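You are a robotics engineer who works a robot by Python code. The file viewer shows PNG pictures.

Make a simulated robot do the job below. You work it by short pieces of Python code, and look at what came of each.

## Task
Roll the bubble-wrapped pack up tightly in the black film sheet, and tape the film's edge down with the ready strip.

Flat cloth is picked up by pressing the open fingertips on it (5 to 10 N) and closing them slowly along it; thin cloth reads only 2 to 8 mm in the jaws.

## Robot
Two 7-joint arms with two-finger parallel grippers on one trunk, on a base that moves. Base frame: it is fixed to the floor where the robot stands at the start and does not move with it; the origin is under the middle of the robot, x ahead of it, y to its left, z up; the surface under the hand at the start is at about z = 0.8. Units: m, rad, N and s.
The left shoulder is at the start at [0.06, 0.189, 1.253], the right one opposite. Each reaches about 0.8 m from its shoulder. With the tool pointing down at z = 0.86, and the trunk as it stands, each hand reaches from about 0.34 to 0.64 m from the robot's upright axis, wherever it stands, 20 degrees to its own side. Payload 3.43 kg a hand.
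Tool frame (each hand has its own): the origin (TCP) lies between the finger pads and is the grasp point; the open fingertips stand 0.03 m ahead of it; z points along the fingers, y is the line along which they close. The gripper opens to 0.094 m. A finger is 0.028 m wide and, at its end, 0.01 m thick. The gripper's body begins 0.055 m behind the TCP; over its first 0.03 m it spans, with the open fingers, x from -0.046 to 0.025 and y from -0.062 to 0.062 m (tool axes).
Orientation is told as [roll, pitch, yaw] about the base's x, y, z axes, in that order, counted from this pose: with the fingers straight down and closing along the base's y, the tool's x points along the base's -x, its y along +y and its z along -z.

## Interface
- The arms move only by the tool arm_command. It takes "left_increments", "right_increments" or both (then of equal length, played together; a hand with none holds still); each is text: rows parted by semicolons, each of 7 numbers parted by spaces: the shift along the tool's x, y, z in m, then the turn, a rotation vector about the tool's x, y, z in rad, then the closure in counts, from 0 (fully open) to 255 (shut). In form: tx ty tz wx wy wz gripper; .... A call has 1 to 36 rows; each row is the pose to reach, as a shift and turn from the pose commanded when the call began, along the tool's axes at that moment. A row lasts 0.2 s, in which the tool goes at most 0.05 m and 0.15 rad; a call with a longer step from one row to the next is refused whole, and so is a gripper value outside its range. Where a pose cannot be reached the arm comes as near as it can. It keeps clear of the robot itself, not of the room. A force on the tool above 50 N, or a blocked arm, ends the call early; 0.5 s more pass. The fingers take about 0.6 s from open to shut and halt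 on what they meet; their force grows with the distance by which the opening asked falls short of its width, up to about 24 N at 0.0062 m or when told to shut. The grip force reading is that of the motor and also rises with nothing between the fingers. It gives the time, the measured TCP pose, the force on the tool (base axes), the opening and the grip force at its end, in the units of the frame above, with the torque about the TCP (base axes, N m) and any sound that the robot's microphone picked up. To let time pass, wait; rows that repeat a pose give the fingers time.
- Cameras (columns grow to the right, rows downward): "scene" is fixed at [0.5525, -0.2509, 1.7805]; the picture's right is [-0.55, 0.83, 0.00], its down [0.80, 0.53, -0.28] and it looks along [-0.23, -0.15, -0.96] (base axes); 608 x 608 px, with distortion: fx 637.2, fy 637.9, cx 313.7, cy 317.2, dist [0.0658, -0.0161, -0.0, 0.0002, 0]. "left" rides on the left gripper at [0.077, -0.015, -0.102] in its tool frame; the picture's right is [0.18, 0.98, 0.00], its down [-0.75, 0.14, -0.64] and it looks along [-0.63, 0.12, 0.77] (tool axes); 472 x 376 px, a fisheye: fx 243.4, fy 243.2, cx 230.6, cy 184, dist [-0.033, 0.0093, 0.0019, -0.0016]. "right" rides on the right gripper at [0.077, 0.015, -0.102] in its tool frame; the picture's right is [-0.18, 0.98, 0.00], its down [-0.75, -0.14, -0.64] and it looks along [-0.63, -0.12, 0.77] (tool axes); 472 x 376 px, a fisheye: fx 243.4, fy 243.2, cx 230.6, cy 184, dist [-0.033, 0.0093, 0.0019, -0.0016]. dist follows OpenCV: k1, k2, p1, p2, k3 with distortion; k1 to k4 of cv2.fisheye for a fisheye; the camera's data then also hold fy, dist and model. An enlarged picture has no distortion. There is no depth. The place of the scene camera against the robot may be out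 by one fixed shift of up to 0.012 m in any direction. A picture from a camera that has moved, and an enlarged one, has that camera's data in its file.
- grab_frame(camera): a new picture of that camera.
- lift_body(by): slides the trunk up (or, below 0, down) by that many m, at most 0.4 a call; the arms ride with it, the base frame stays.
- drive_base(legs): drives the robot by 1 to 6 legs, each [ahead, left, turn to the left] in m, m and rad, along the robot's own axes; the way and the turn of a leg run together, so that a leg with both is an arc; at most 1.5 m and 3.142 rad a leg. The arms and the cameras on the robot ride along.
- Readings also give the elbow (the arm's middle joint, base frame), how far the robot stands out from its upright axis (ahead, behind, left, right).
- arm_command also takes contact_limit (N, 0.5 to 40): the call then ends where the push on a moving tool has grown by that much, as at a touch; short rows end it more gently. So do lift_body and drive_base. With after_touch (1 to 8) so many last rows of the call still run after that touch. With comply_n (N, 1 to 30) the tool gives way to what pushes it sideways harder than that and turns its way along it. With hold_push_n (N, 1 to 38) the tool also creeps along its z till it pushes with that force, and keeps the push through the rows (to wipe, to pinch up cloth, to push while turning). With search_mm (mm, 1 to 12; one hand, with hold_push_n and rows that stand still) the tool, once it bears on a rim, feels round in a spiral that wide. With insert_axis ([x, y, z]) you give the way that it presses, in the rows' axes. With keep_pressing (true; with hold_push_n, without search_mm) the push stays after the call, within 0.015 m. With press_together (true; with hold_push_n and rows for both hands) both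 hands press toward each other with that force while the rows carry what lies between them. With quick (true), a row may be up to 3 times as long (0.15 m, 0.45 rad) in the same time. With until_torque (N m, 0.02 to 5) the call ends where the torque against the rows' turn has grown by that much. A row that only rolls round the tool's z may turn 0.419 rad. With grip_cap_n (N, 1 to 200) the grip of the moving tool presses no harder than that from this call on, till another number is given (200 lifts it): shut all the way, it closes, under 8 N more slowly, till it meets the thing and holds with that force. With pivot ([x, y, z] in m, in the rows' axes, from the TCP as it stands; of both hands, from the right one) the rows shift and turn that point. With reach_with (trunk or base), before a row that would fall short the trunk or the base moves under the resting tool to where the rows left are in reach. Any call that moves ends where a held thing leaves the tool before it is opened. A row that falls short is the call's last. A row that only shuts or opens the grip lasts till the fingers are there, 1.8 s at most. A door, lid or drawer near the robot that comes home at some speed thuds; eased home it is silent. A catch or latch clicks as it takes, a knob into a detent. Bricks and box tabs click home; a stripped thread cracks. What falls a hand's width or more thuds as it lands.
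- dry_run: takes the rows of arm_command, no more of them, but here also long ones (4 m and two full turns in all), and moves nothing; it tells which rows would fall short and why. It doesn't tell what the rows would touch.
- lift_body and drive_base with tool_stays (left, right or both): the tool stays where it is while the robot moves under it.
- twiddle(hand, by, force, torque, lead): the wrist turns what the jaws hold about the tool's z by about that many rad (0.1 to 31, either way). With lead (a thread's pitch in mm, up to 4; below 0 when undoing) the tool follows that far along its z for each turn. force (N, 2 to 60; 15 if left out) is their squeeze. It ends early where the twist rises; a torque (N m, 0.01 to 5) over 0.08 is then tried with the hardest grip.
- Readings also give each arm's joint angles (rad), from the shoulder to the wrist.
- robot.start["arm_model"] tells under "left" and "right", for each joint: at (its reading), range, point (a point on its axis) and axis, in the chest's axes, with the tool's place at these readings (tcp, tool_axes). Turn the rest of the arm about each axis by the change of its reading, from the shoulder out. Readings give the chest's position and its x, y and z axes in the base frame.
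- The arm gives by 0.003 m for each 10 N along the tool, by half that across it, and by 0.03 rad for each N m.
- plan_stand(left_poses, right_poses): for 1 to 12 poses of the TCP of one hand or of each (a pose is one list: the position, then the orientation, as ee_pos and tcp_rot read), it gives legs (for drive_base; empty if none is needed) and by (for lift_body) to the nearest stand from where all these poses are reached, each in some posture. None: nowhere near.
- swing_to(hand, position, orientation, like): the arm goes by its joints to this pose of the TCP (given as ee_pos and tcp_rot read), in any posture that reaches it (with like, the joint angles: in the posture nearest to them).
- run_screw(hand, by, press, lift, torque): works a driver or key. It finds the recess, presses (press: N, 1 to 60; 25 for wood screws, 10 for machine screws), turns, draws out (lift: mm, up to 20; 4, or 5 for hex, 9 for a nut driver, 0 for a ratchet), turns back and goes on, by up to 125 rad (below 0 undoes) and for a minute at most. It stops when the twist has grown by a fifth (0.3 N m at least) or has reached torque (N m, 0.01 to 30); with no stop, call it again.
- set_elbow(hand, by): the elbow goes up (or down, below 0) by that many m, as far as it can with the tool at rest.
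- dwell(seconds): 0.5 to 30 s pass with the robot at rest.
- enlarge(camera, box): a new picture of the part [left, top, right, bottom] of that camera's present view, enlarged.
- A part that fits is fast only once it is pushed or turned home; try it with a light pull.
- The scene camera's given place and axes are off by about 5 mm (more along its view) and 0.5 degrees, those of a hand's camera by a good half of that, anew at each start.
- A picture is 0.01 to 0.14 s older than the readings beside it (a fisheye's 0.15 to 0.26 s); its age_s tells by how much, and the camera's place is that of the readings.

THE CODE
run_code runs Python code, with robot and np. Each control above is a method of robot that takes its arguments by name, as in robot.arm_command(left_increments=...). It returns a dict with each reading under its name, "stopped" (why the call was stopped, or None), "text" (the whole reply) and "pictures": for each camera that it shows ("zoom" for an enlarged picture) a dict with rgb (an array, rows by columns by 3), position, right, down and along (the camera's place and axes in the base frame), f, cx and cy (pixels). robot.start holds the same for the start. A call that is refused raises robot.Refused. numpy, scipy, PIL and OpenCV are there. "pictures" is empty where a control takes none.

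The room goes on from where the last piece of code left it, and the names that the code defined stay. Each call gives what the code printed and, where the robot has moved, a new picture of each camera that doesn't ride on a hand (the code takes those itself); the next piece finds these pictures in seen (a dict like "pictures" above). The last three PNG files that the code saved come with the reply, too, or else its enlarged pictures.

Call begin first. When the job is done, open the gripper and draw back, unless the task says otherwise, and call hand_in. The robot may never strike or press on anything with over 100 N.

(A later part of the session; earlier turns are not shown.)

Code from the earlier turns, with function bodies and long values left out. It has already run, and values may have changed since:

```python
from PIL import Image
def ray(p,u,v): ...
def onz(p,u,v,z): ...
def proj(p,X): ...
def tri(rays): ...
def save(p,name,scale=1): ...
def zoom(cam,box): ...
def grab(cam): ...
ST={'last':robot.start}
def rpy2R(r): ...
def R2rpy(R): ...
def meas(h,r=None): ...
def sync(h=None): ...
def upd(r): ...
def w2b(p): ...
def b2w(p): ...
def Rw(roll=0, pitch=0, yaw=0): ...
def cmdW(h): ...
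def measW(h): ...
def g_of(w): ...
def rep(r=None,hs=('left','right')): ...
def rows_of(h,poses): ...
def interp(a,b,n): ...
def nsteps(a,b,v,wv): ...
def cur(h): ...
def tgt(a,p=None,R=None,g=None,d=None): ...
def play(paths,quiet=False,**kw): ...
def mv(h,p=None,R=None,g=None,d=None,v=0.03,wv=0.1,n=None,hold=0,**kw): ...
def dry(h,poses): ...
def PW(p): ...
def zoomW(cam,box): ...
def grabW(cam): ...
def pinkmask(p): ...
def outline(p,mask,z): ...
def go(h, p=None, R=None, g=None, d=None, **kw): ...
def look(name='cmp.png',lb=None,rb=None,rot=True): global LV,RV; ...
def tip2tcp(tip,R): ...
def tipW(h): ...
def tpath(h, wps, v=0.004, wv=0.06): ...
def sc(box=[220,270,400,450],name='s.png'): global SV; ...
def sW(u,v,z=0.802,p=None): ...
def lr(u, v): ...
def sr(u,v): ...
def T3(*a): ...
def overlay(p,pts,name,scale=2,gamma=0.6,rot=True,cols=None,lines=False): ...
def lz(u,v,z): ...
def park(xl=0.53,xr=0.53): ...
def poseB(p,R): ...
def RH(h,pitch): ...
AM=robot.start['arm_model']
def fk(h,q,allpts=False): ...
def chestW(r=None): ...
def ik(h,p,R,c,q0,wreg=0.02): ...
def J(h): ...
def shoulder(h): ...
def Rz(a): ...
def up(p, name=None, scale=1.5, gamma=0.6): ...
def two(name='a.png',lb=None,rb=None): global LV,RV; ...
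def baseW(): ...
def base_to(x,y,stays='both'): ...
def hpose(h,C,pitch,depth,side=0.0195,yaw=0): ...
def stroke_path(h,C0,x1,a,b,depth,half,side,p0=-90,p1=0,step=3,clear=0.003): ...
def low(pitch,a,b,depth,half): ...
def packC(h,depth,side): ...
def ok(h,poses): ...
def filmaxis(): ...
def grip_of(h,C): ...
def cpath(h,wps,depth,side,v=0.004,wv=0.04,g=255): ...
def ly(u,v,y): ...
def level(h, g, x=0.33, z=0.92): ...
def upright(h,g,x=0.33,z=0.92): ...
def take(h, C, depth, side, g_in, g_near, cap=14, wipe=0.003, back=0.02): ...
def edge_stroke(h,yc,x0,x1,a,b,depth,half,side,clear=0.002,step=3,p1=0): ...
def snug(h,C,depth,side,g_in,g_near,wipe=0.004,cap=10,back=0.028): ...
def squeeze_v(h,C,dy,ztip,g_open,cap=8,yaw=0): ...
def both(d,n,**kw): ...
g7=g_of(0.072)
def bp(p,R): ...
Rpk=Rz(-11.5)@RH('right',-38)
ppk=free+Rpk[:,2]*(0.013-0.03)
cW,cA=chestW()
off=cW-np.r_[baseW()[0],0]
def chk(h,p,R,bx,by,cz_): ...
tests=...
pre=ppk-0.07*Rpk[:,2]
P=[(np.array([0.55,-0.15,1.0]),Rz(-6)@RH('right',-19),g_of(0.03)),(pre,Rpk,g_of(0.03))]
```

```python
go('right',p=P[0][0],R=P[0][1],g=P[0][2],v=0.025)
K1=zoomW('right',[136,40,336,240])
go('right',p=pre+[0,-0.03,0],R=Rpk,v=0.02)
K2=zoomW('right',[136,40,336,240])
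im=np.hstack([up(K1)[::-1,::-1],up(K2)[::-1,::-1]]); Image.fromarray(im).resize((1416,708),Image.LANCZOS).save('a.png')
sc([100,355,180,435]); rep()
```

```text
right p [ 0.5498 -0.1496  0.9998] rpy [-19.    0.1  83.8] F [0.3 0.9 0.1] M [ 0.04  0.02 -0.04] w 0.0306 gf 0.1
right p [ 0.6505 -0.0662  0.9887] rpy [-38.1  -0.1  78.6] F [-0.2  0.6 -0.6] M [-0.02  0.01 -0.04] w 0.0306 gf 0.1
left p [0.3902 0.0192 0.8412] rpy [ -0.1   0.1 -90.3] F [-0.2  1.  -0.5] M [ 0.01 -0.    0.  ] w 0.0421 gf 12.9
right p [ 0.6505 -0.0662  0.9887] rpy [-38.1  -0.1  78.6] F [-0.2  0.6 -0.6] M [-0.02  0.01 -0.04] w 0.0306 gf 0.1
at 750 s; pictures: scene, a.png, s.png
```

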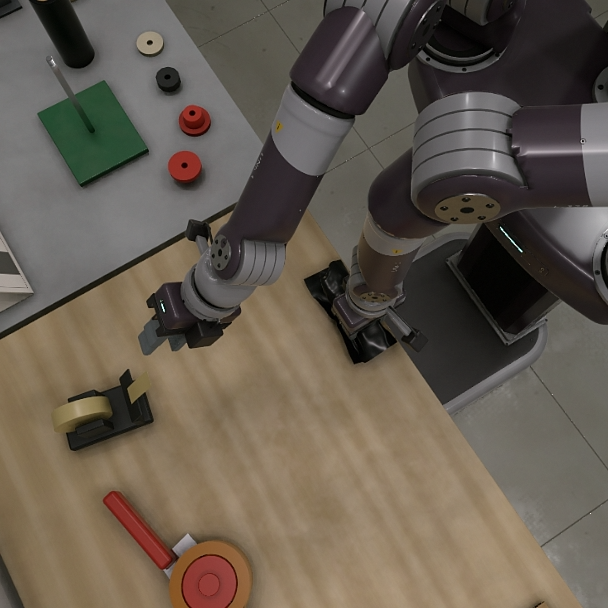

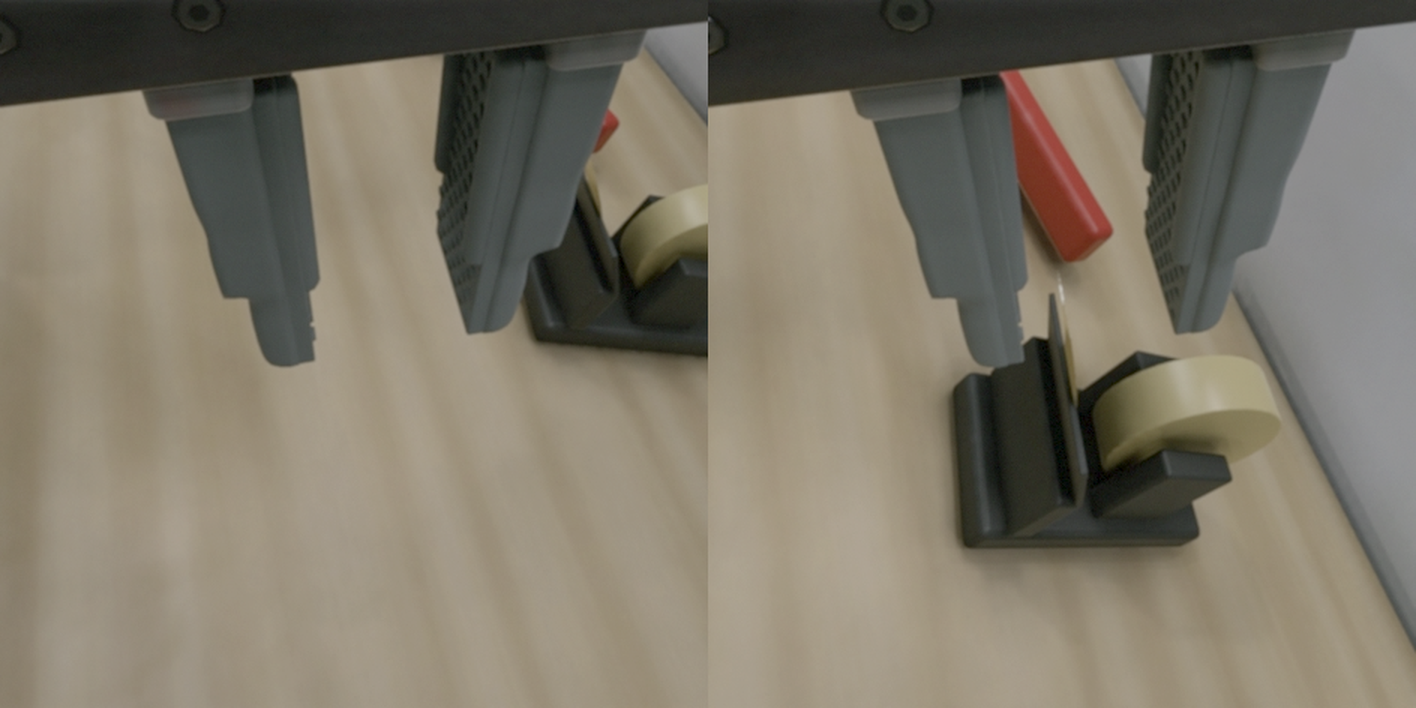

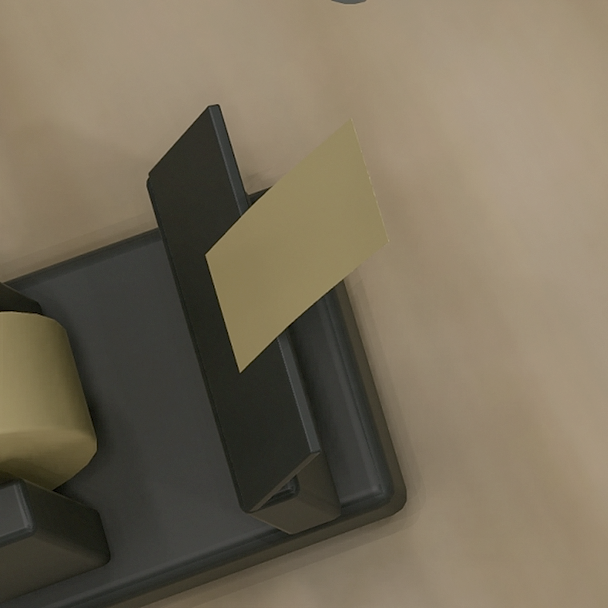

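```python
ny=Rpk[:,1]; print(ny)
sg=np.sign(ny[2])
nrm=ny*sg   # strip normal, up/forward
Pa=pre+[0,-0.03,0]+0.055*nrm+0.02*Rpk[:,2]; Pb=pre+[0,-0.03,0]-0.05*nrm+0.01*Rpk[:,2]
ok('right',[(Pa,Rpk,0),(Pb,Rpk,0)])
go('right',p=Pa,R=Rpk,g=0,v=0.02); LV=zoomW('right',[220,70,370,220])
go('right',p=Pb,R=Rpk,g=0,v=0.02); RV=zoomW('right',[100,50,250,200])
im=np.hstack([up(LV)[::-1,::-1],up(RV)[::-1,::-1]]); Image.fromarray(im).resize((1416,708),Image.LANCZOS).save('a.png')
```

```text
[-0.7722  0.1571 -0.6157]
right p [ 0.7076 -0.0767  1.0076] rpy [-37.8   0.1  78.7] F [ 0.6  0.1 -0.5] M [-0.   -0.01  0.02] w 0.0941 gf 0.0
right p [ 0.6176 -0.06    0.9509] rpy [-37.9   0.1  78.5] F [-0.6  0.3 -0.1] M [0.01 0.   0.01] w 0.0941 gf 0.1
at 754 s; pictures: scene, a.png
```

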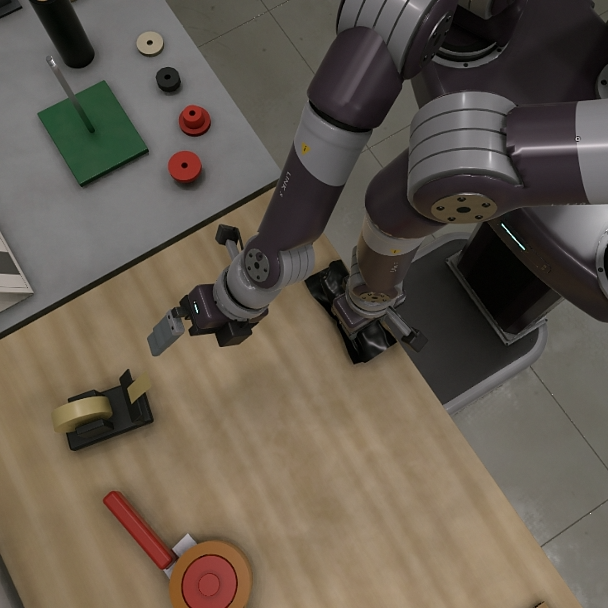

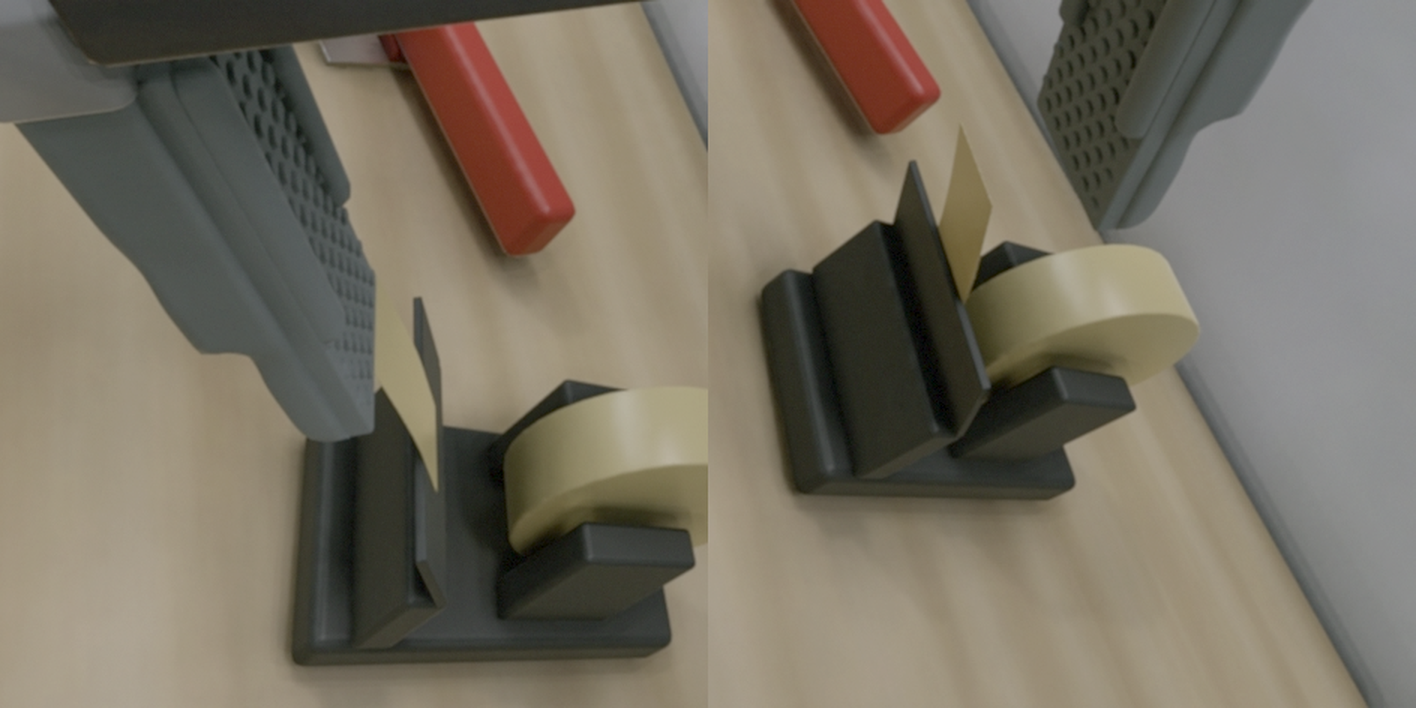

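```python
def sr0(u,v): return ray(SV,u,v)
print('plate top corners (hand only)')
T3(lr(418,298),lr(913,162)); T3(lr(421,564),lr(987,388))
print('with scene (OFFS)')
T3(lr(418,298),lr(913,162),sr(316,451)); T3(lr(421,564),lr(987,388),sr(214,105))
print('free corners')
fl=T3(lr(961,123),sr(389,242)); fr=T3(lr(992,206),sr(351,119))
print('no OFFS'); T3(lr(961,123),sr0(389,242)); T3(lr(992,206),sr0(351,119))
print('stuck corners')
sl=T3(lr(435,410),sr(241,372)); sr_=T3(lr(438,492),sr(206,256))
print(np.linalg.norm(fl-sl),np.linalg.norm(fr-sr_),np.linalg.norm(fl-fr))
dd=(sl+sr_-fl-fr); dd/=np.linalg.norm(dd); print(dd,np.degrees(np.arcsin(dd[2])),np.degrees(np.arctan2(dd[1],dd[0])))
```

```text
plate top corners (hand only)
[ 0.7421 -0.023   0.8877] [0.0006 0.0006]
[ 0.7281 -0.09    0.8879] [0.0011 0.0011]
with scene (OFFS)
[ 0.742  -0.0209  0.8859] [0.0021 0.0021 0.0039]
[ 0.7274 -0.0884  0.8868] [0.0027 0.0017 0.0039]
free corners
[ 0.7063 -0.036   0.9261] [0.0028 0.0028]
[ 0.7013 -0.059   0.9265] [0.0025 0.0025]
no OFFS
[ 0.7034 -0.0345  0.9261] [0.0056 0.0056]
[ 0.6981 -0.0574  0.9267] [0.0052 0.0052]
stuck corners
[ 0.7498 -0.0452  0.8669] [0.0031 0.0031]
[ 0.7449 -0.068   0.8682] [0.003 0.003]
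0.07408617232109092 0.07340348833814223 0.023500877426021263
[ 0.5904 -0.1238 -0.7975] -52.89662549434713 -11.839055742431096
at 754 s; pictures: none, as the robot has not moved
```

```python
free=np.array([0.7040,-0.0485,0.9265]); Rpk=Rz(-11.7)@RH('right',-37.5); zk=Rpk[:,2]
g2=g_of(0.022)
ppk=free+zk*(0.014-0.03)
ok('right',[(ppk-0.04*zk,Rpk,g2),(ppk,Rpk,g2)])
go('right',p=ppk-0.05*zk,R=Rpk,g=g2,v=0.015)
go('right',p=ppk-0.017*zk,R=Rpk,g=g2,v=0.006)
RV=zoomW('right',[176,70,296,190]); Image.fromarray(up(RV)[::-1,::-1]).save('a.png'); sc([100,345,180,425])
```

```text
right p [ 0.6635 -0.0389  0.979 ] rpy [-37.9  -0.2  78.3] F [ 0.5 -0.4 -0.4] M [0.   0.   0.01] w 0.0218 gf 0.1
right p [ 0.6846 -0.0447  0.9513] rpy [-37.6   0.1  78.2] F [-0.3 -0.6  0.3] M [-0.03 -0.03  0.03] w 0.0218 gf 0.1
at 759 s; pictures: scene, a.png, s.png
```

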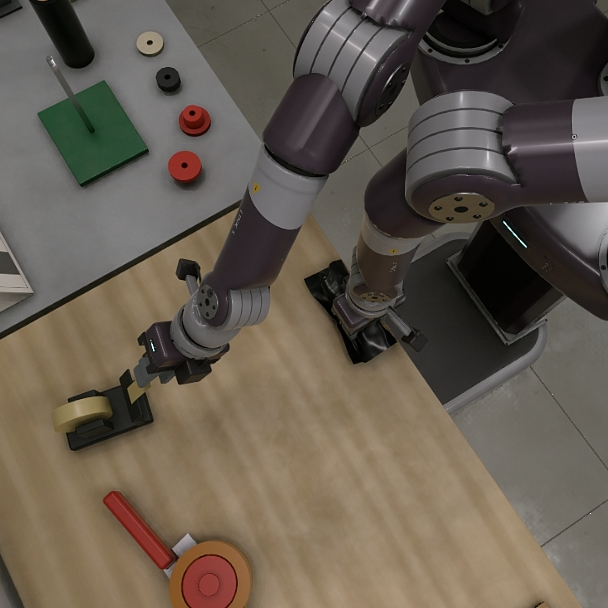

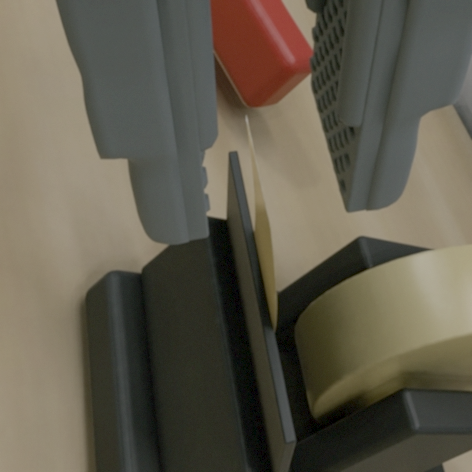

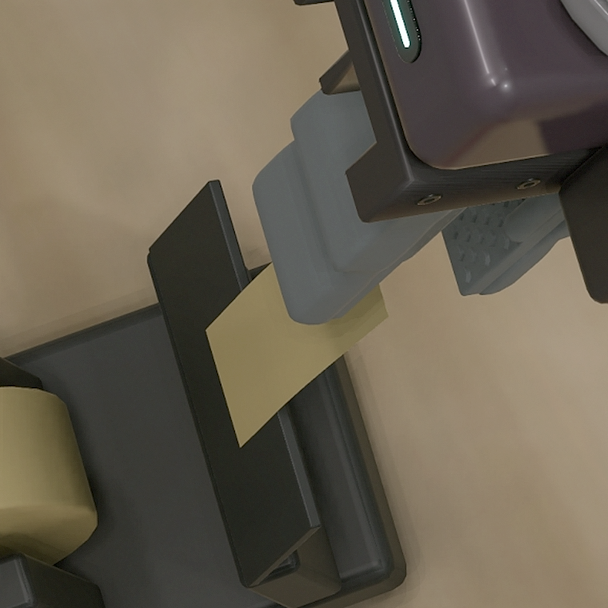

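```python
nrm=-Rpk[:,1]; ppk=ppk-0.0025*nrm
go('right',p=ppk,R=Rpk,g=g2,v=0.004)
LV=zoomW('right',[176,70,296,190])
mv('right',g=g_of(0.006),n=5,quiet=True)
mv('right',g=255,n=3,hold=4,grip_cap_n=14)
RV=zoomW('right',[176,70,296,190])
def cmp2(name='a.png'):
    im=np.hstack([up(LV)[::-1,::-1],up(RV)[::-1,::-1]]); Image.fromarray(im).resize((1416,708),Image.LANCZOS).save(name)
cmp2(); sc([100,355,180,435])
```

```text
right p [ 0.6921 -0.0468  0.9378] rpy [-37.6   0.1  78.2] F [ 0.2  0.2 -0.6] M [0.01 0.03 0.01] w 0.0218 gf 0.0
right p [ 0.692  -0.0469  0.9378] rpy [-37.1   0.   78.2] F [-0.2  1.1  0. ] M [ 0.    0.01 -0.04] w 0.0017 gf 14.2
at 764 s; pictures: scene, a.png, s.png
```

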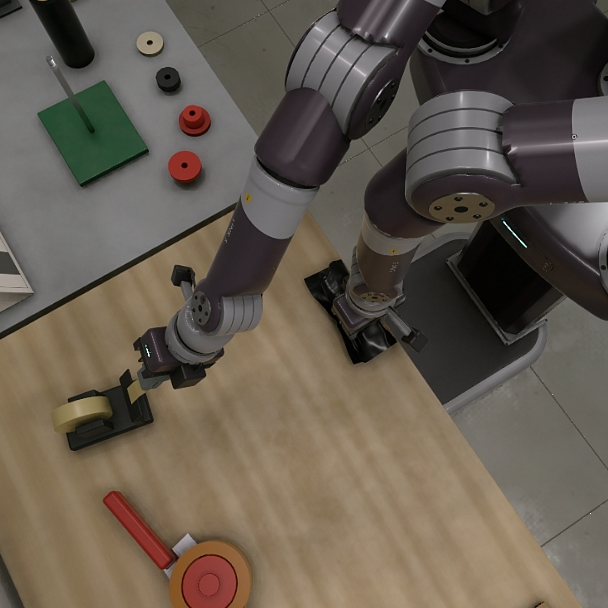

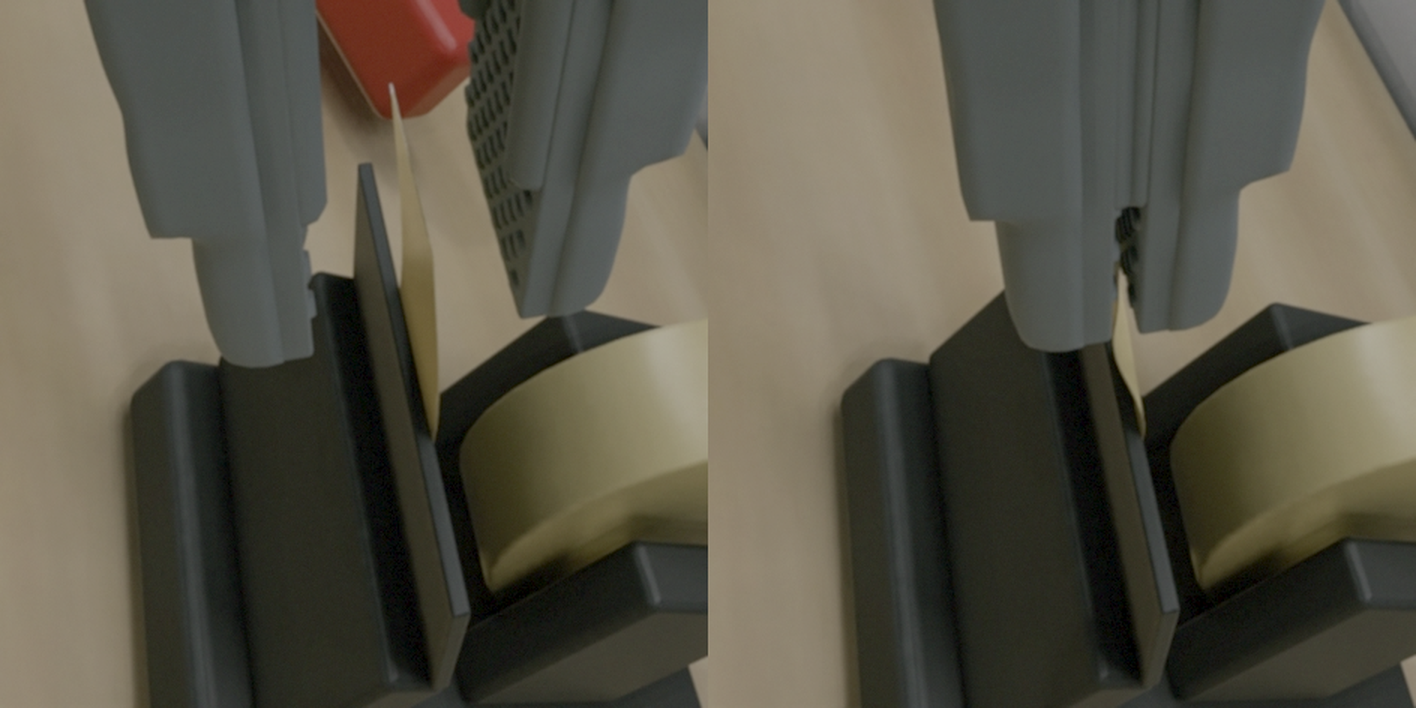

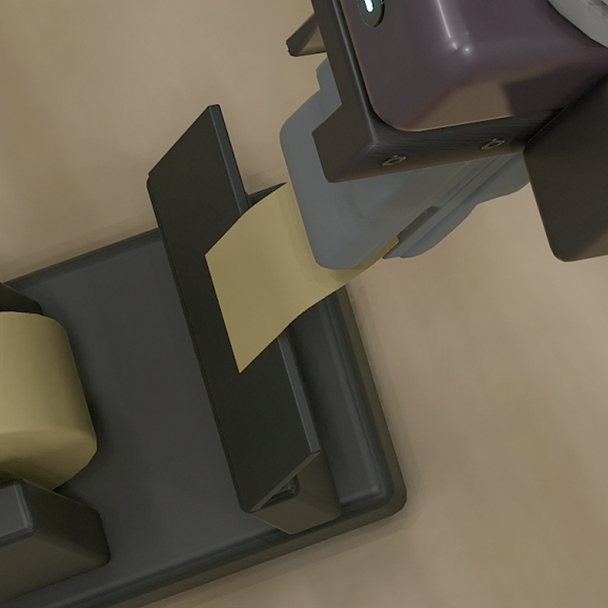

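```python
mv('right',g=g_of(0.008),n=4,hold=2)
LV=zoomW('right',[176,70,296,190])
mv('right',g=g_of(0.018),n=4,hold=2)
RV=zoomW('right',[176,70,296,190]); cmp2(); sc([100,355,180,435])
```

```text
right p [ 0.692  -0.0469  0.9383] rpy [-37.3   0.2  78.1] F [0.1 0.7 0. ] M [-0.01 -0.05  0.03] w 0.0085 gf 0.0
right p [ 0.6923 -0.0471  0.9379] rpy [-37.4   0.2  78.2] F [ 0.5 -0.1 -0.6] M [ 0.01 -0.03  0.02] w 0.0176 gf 0.1
at 767 s; pictures: scene, a.png, s.png
```

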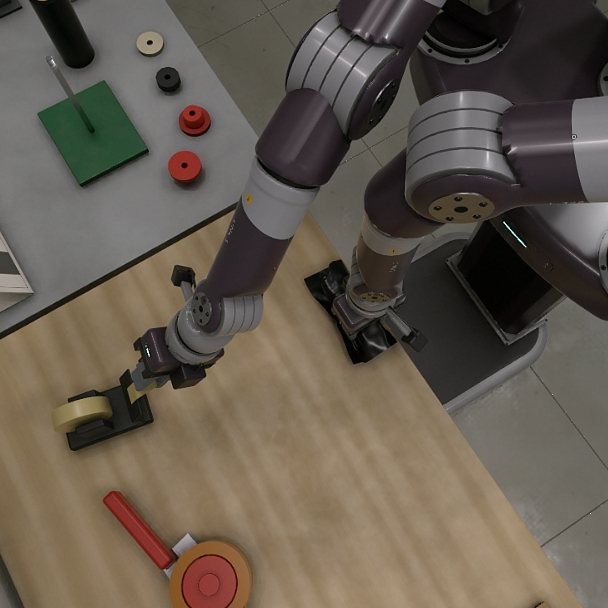

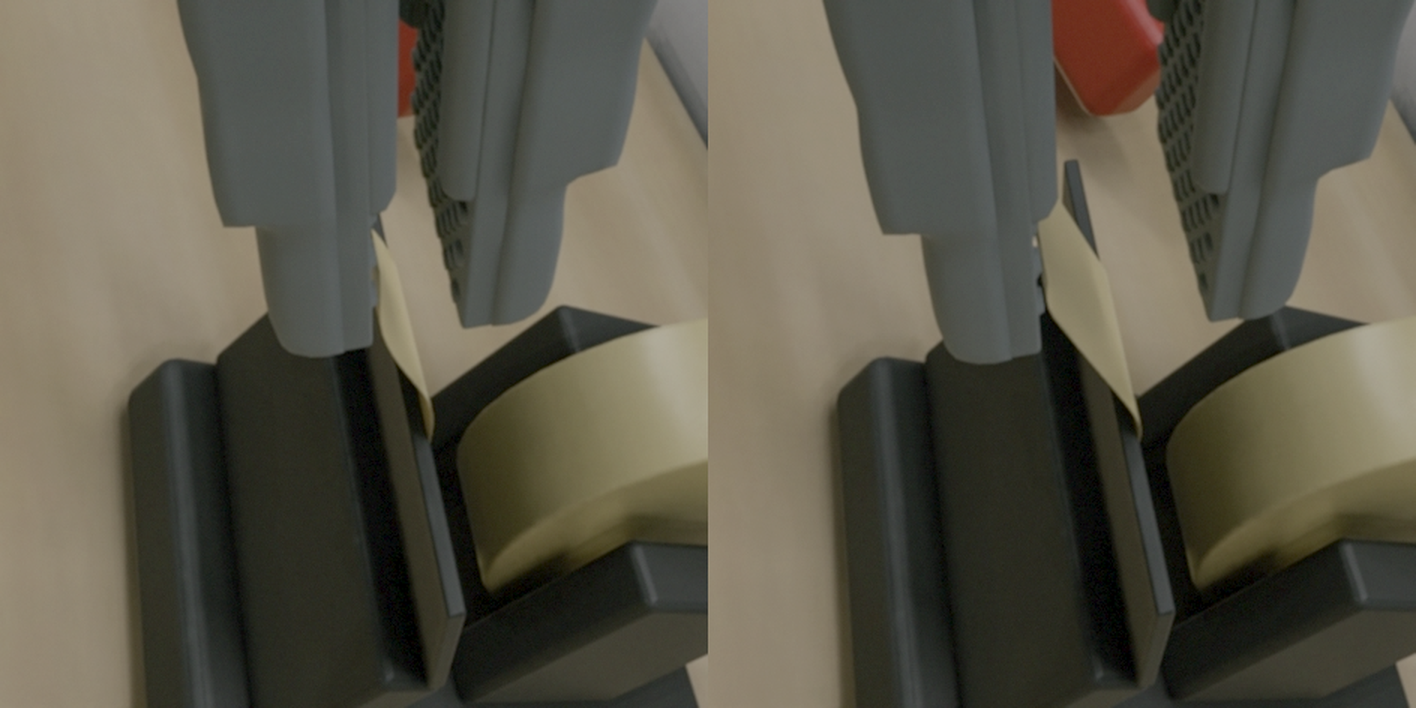

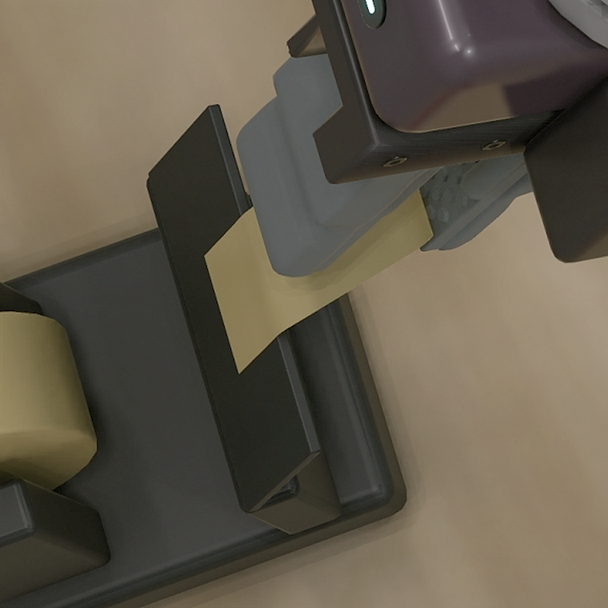

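```python
mv('right',g=g_of(0.006),n=4,quiet=True)
mv('right',g=255,n=2,hold=4,grip_cap_n=14)
tip0=tipW('right'); print(tip0)
edge=np.array([0.735,-0.056,0.8875]); L0=np.linalg.norm(tip0-edge); print(L0)
def peelpose(th,L_,pit):
    d_=-np.cos(np.radians(th))*zk+np.sin(np.radians(th))*nrm
    R_=Rz(-11.7)@RH('right',pit); return (tip2tcp(edge+L_*d_,R_),R_,255)
for pit_ in [-25,-18,-10,0]:
    print(pit_,dry('right',[peelpose(25,L0,(pit_-37)/2),peelpose(50,L0,pit_),peelpose(55,L0+0.03,pit_)])[:200])
```

```text
right p [ 0.6923 -0.0469  0.938 ] rpy [-37.1  -0.3  78.3] F [-0.2 -0.2 -0.1] M [-0.01  0.    0.01] w 0.0017 gf 14.9
[ 0.7101 -0.0504  0.9141]
0.036849799604675874
-25 every row is in reach
-18 every row is in reach
-10 right hand would fall short: row 3 (row 3: joint 6 at its end (1 is at the shoulder); short by 0.02 m and 0.0 rad; no clear posture reaches the last pose from here; it does with the base 0.1 m ahead a
0 right hand would fall short: row 2, 3 (row 2: joint 6 at its end (1 is at the shoulder); short by 0.012 m and 0.14 rad; no clear posture reaches the last pose from here; it does with the base 0.1 m ah
at 770 s; pictures: scene
```

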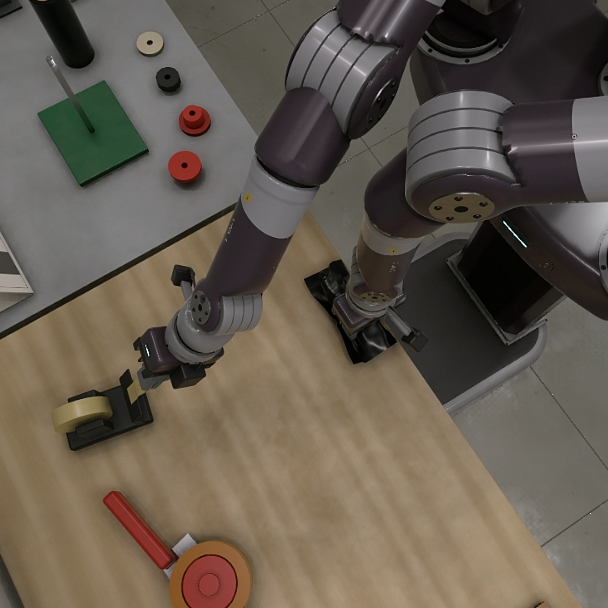

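```python
sync('right')
pth=[peelpose(th,L0+0.0005+0.004*th/50,-37+19*th/50) for th in np.arange(4,50.1,3.83)]
ok('right',pth); play({'right':pth+[pth[-1]]*2},contact_limit=4)
LV=zoomW('right',[166,60,306,200])
pth=[peelpose(50,L0+0.0045+s_,-18) for s_ in np.arange(0.001,0.0081,0.001)]
play({'right':pth+[pth[-1]]*3},contact_limit=4)
RV=zoomW('right',[166,60,306,200]); cmp2(); sc([60,340,180,460])
```

```text
right p [ 0.7016 -0.0491  0.9441] rpy [-33.3   0.1  78.4] F [ 0.5  0.6 -2.7] M [ 0.06 -0.03 -0.02] w 0.0017 gf 14.5
STOPPED stopped in row 4 (right hand): the force on the tool changed by as much as was asked; the commanded pose now lies on the row's line, as far along as the tool got
Traceback (most recent call last):
  File "code124", line 6, in <module>
    play({'right':pth+[pth[-1]]*3},contact_limit=4)
    ~~~~^^^^^^^^^^^^^^^^^^^^^^^^^^^^^^^^^^^^^^^^^^^
  File "code5", line 43, in play
    r=upd(robot.arm_command(**args,**kw))
          ~~~~~~~~~~~~~~~~~^^^^^^^^^^^^^
Refused: row 1 steps farther than a row can; nothing moved
at 771 s; pictures: scene, 827_zoom.png
```

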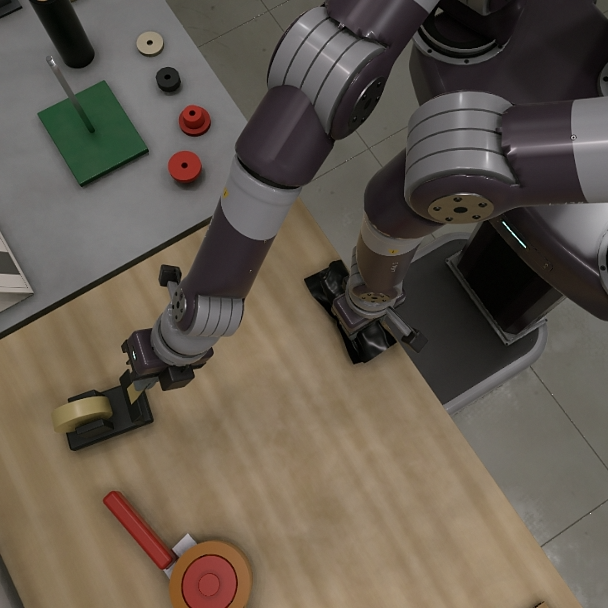

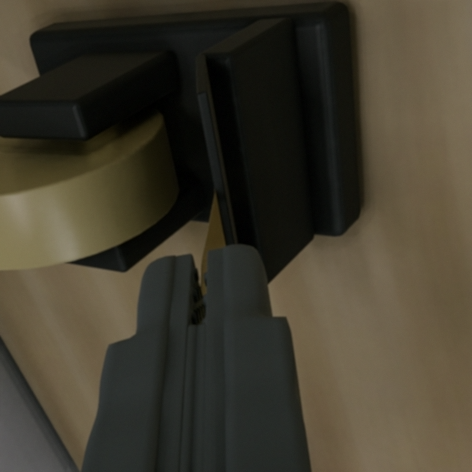

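```python
sync('right'); tp=tipW('right'); v_=tp-edge; th0=np.degrees(np.arctan2(v_@nrm,-v_@zk)); print(tp,np.linalg.norm(v_),th0)
sc([60,340,180,460],'s0.png')
pth=[peelpose(th,L0-0.0015,-37+19*th/50) for th in np.linspace(th0+1,50,12)]
ok('right',pth); r_=play({'right':pth+[pth[-1]]*2},contact_limit=5)
LV=zoomW('right',[166,60,306,200]); RV=LV; cmp2(); sc([60,340,180,460])
```

```text
[ 0.7177 -0.0525  0.919 ] 0.0361117896388188 8.299626294597022
right p [ 0.7315 -0.0548  0.9515] rpy [-17.7   0.2  78.4] F [-0.   0.3 -0.9] M [ 0.02 -0.   -0.03] w 0.0017 gf 14.8
at 774 s; pictures: scene, s0.png, a.png, s.png
```

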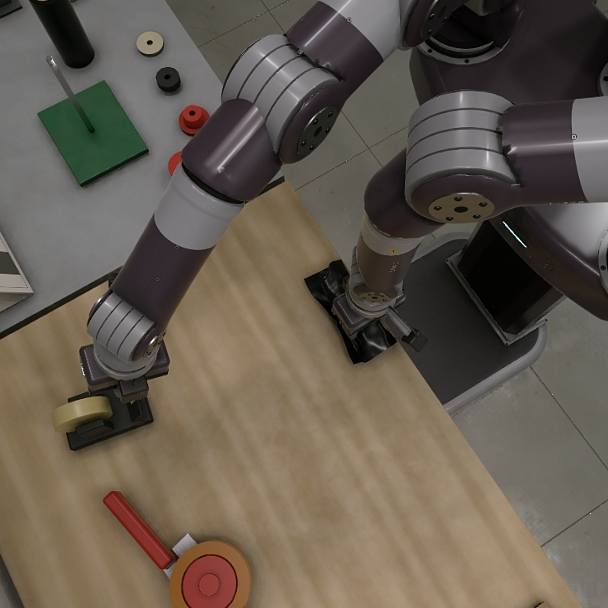

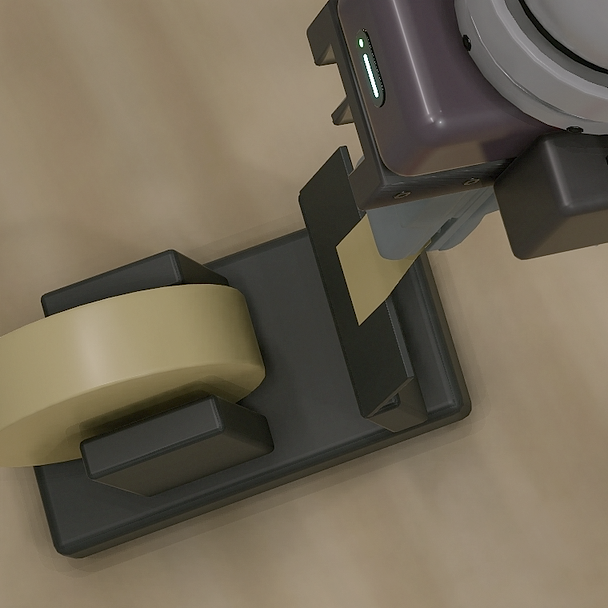

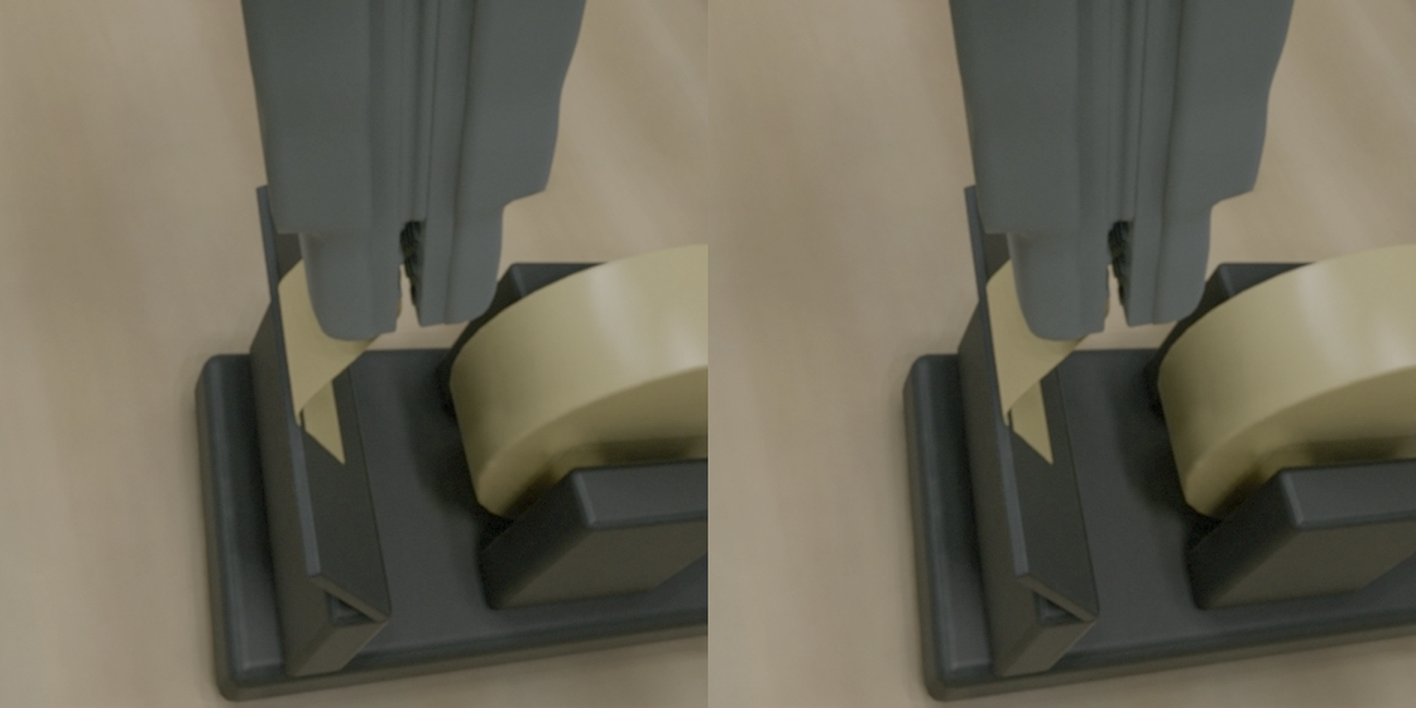

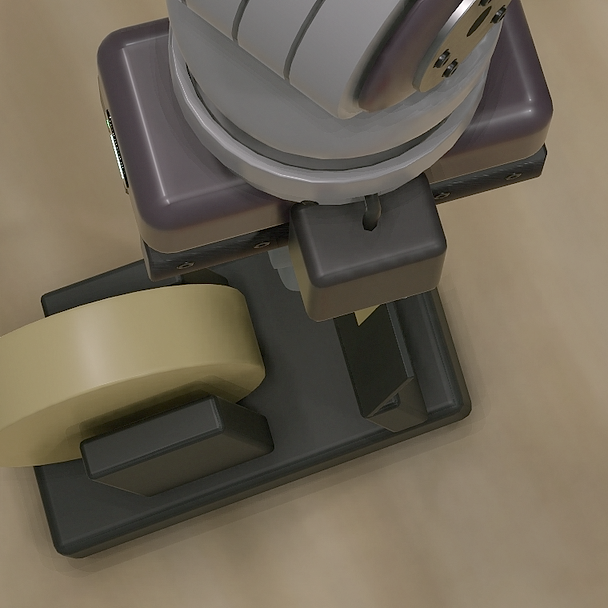

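```python
pth=[peelpose(50,L0-0.0015+s_,-18) for s_ in np.arange(0.001,0.0101,0.001)]
r_=play({'right':pth+[pth[-1]]*3},contact_limit=6)
LV=zoomW('right',[166,60,306,200])
if not r_.get('stopped'):
    pth=[peelpose(50+s_*100,L0-0.0015+s_,-18) for s_ in np.arange(0.011,0.0221,0.001)]
    r_=play({'right':pth+[pth[-1]]*3},contact_limit=6)
RV=zoomW('right',[166,60,306,200]); cmp2(); sc([60,340,180,460])
```

```text
right p [ 0.7362 -0.0563  0.96  ] rpy [-17.4   0.2  78.5] F [-0.1 -0.  -2.2] M [0.04 0.04 0.02] w 0.0017 gf 14.3
right p [ 0.7392 -0.0568  0.9716] rpy [-17.5   0.3  78.4] F [-0.1  0.3 -1.2] M [-0.    0.01  0.02] w 0.0017 gf 14.8
at 780 s; pictures: scene, a.png, s.png
```

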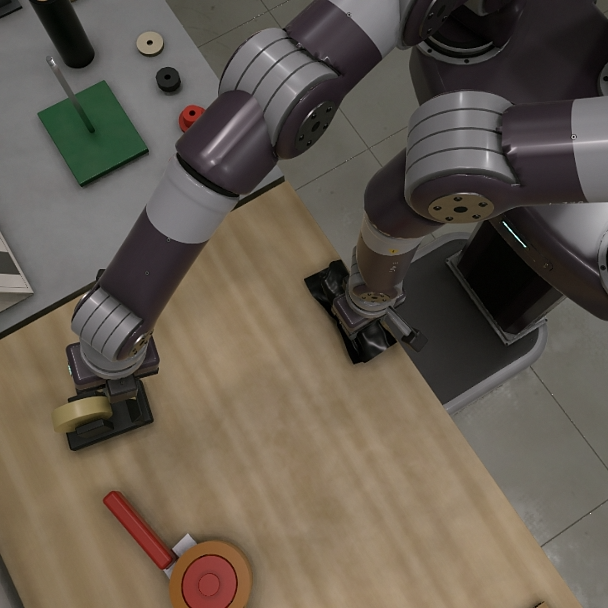

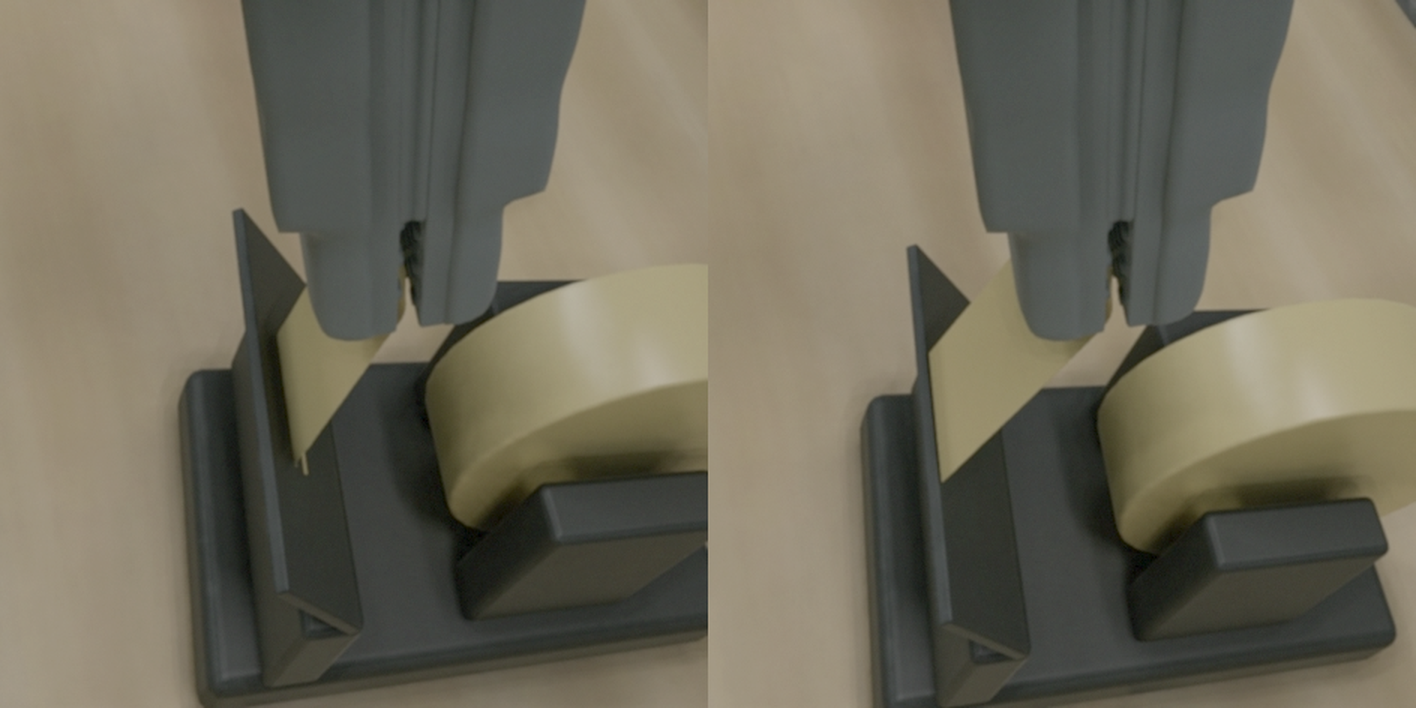

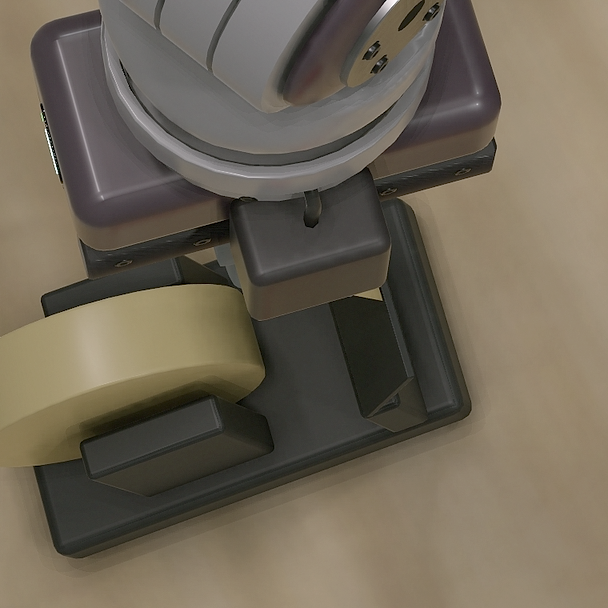

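```python
ok('right',[(cur('right')[0]+[-0.004,0,0.025],cur('right')[1],255)])
mv('right',d=[-0.002,0,0.012],v=0.0015,hold=2,contact_limit=5)
LV=zoomW('right',[166,40,326,200])
mv('right',d=[-0.004,0,0.015],v=0.003,hold=2,contact_limit=5)
RV=zoomW('right',[166,40,326,200]); cmp2(); sc([60,340,180,460])
```

```text
right p [ 0.7381 -0.0562  0.9844] rpy [-17.5   0.2  78.4] F [-0.1 -0.8  0.3] M [-0.   -0.02  0.01] w 0.0017 gf 14.5
right p [ 0.7332 -0.0557  0.9982] rpy [-17.5   0.2  78.4] F [0.3 0.1 0.6] M [-0.02 -0.03  0.01] w 0.0017 gf 14.5
at 785 s; pictures: scene, a.png, s.png
```

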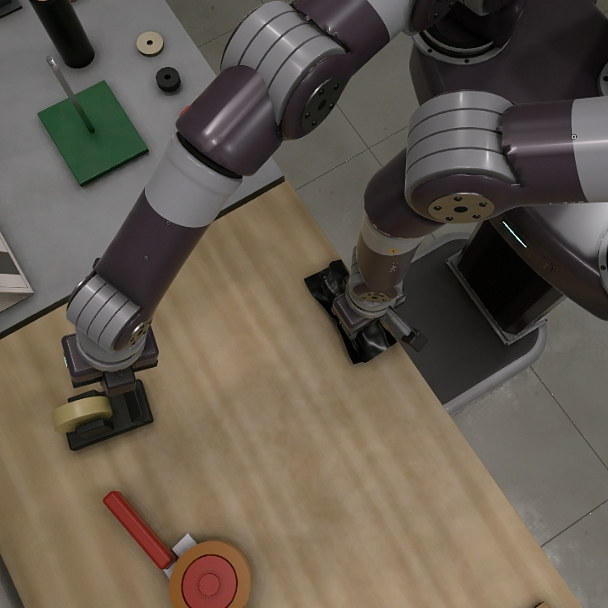

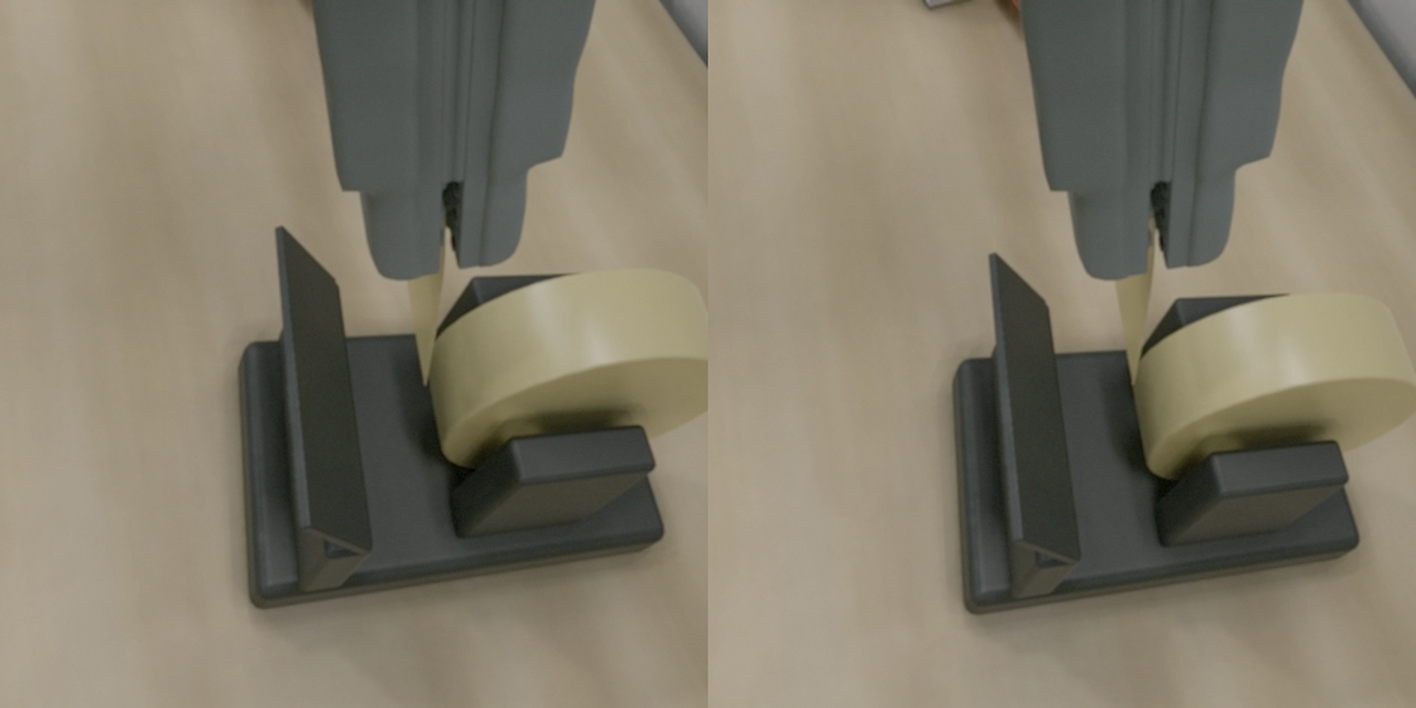

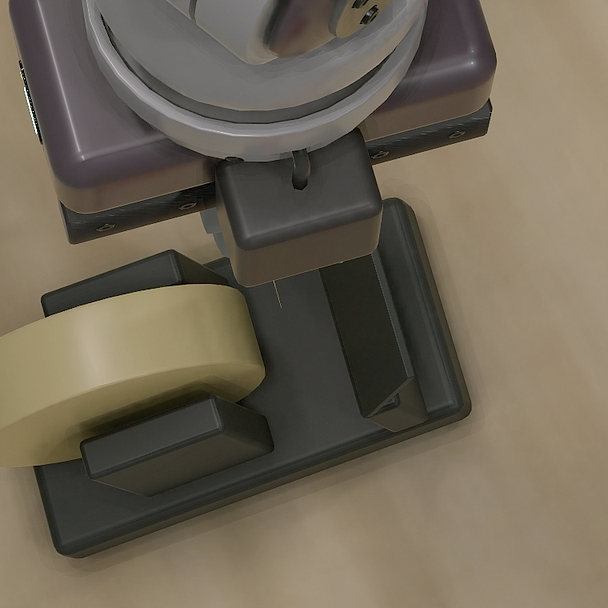

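```python
P=[(np.array([0.64,-0.07,1.0]),Rz(-6)@RH('right',-10),255),(np.array([0.56,-0.05,0.95]),RH('right',0),255)]
ok('right',P)
mv('right',p=P[0][0],R=P[0][1],v=0.015,quiet=True); go('right',p=P[1][0],R=P[1][1],v=0.015)
for xc_ in [0.39,0.378]:
  for pit_ in [30,38,45]:
    R_=RH('right',pit_); tp=np.array([xc_+0.062,-0.008,0.811])
    print(xc_,pit_,dry('right',[(tip2tcp(tp+[0.03,0,0.06],R_),R_,255),(tip2tcp(tp,R_),R_,255)])[:330])
LV=zoomW('left',[0,0,376,376]); RV=zoomW('right',[166,40,326,200]); cmp2()
```

```text
right p [ 0.5591 -0.0481  0.9494] rpy [ 0.2  0.5 90.3] F [0.8 0.1 0.1] M [-0.02 -0.01 -0.01] w 0.0015 gf 14.5
0.39 30 right hand would fall short: row 1, 2 (row 1: joint 6 at its end (1 is at the shoulder); short by 0.017 m and 0.105 rad; another posture of the arm reaches the last pose; with reach_with the robot looks for a place from which the rows are in reach)
0.39 38 right hand would fall short: row 1, 2 (row 1: joint 6 at its end (1 is at the shoulder); short by 0.04 m and 0.279 rad; no clear posture reaches the last pose from here; it does with the base 0.071 m ahead and 0.071 to the left; it does with the tool turned by [-0.105, -0.244, 0.0] rad about the base axes; with reach_with the ro
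0.39 45 right hand would fall short: row 1, 2 (row 1: joint 6 at its end (1 is at the shoulder); short by 0.05 m and 0.419 rad; no clear posture reaches the last pose from here; it does with the base 0.1 m ahead and 0.0 to the left; it does with the tool turned by [-0.105, -0.244, 0.0] rad about the base axes; with reach_with the robot 
0.378 30 right hand would fall short: row 1 (row 1: joint 6 at its end (1 is at the shoulder); short by 0.011 m and 0.052 rad; another posture of the arm reaches the last pose; with reach_with the robot looks for a place from which the rows are in reach)
0.378 38 right hand would fall short: row 1, 2 (row 1: joint 6 at its end (1 is at the shoulder); short by 0.037 m and 0.262 rad; no clear posture reaches the last pose from here; it does with the base 0.071 m ahead and 0.071 to the left; it does with the tool turned by [-0.105, -0.244, 0.0] rad about the base axes; with reach_with the r
0.378 45 right hand would fall short: row 1, 2 (row 1: joint 6 at its end (1 is at the shoulder); short by 0.049 m and 0.401 rad; no clear posture reaches the last pose from here; it does with the base 0.071 m ahead and 0.071 to the left; it does with the tool turned by [-0.105, -0.244, 0.0] rad about the base axes; with reach_with the r
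at 789 s; pictures: scene, a.png
```

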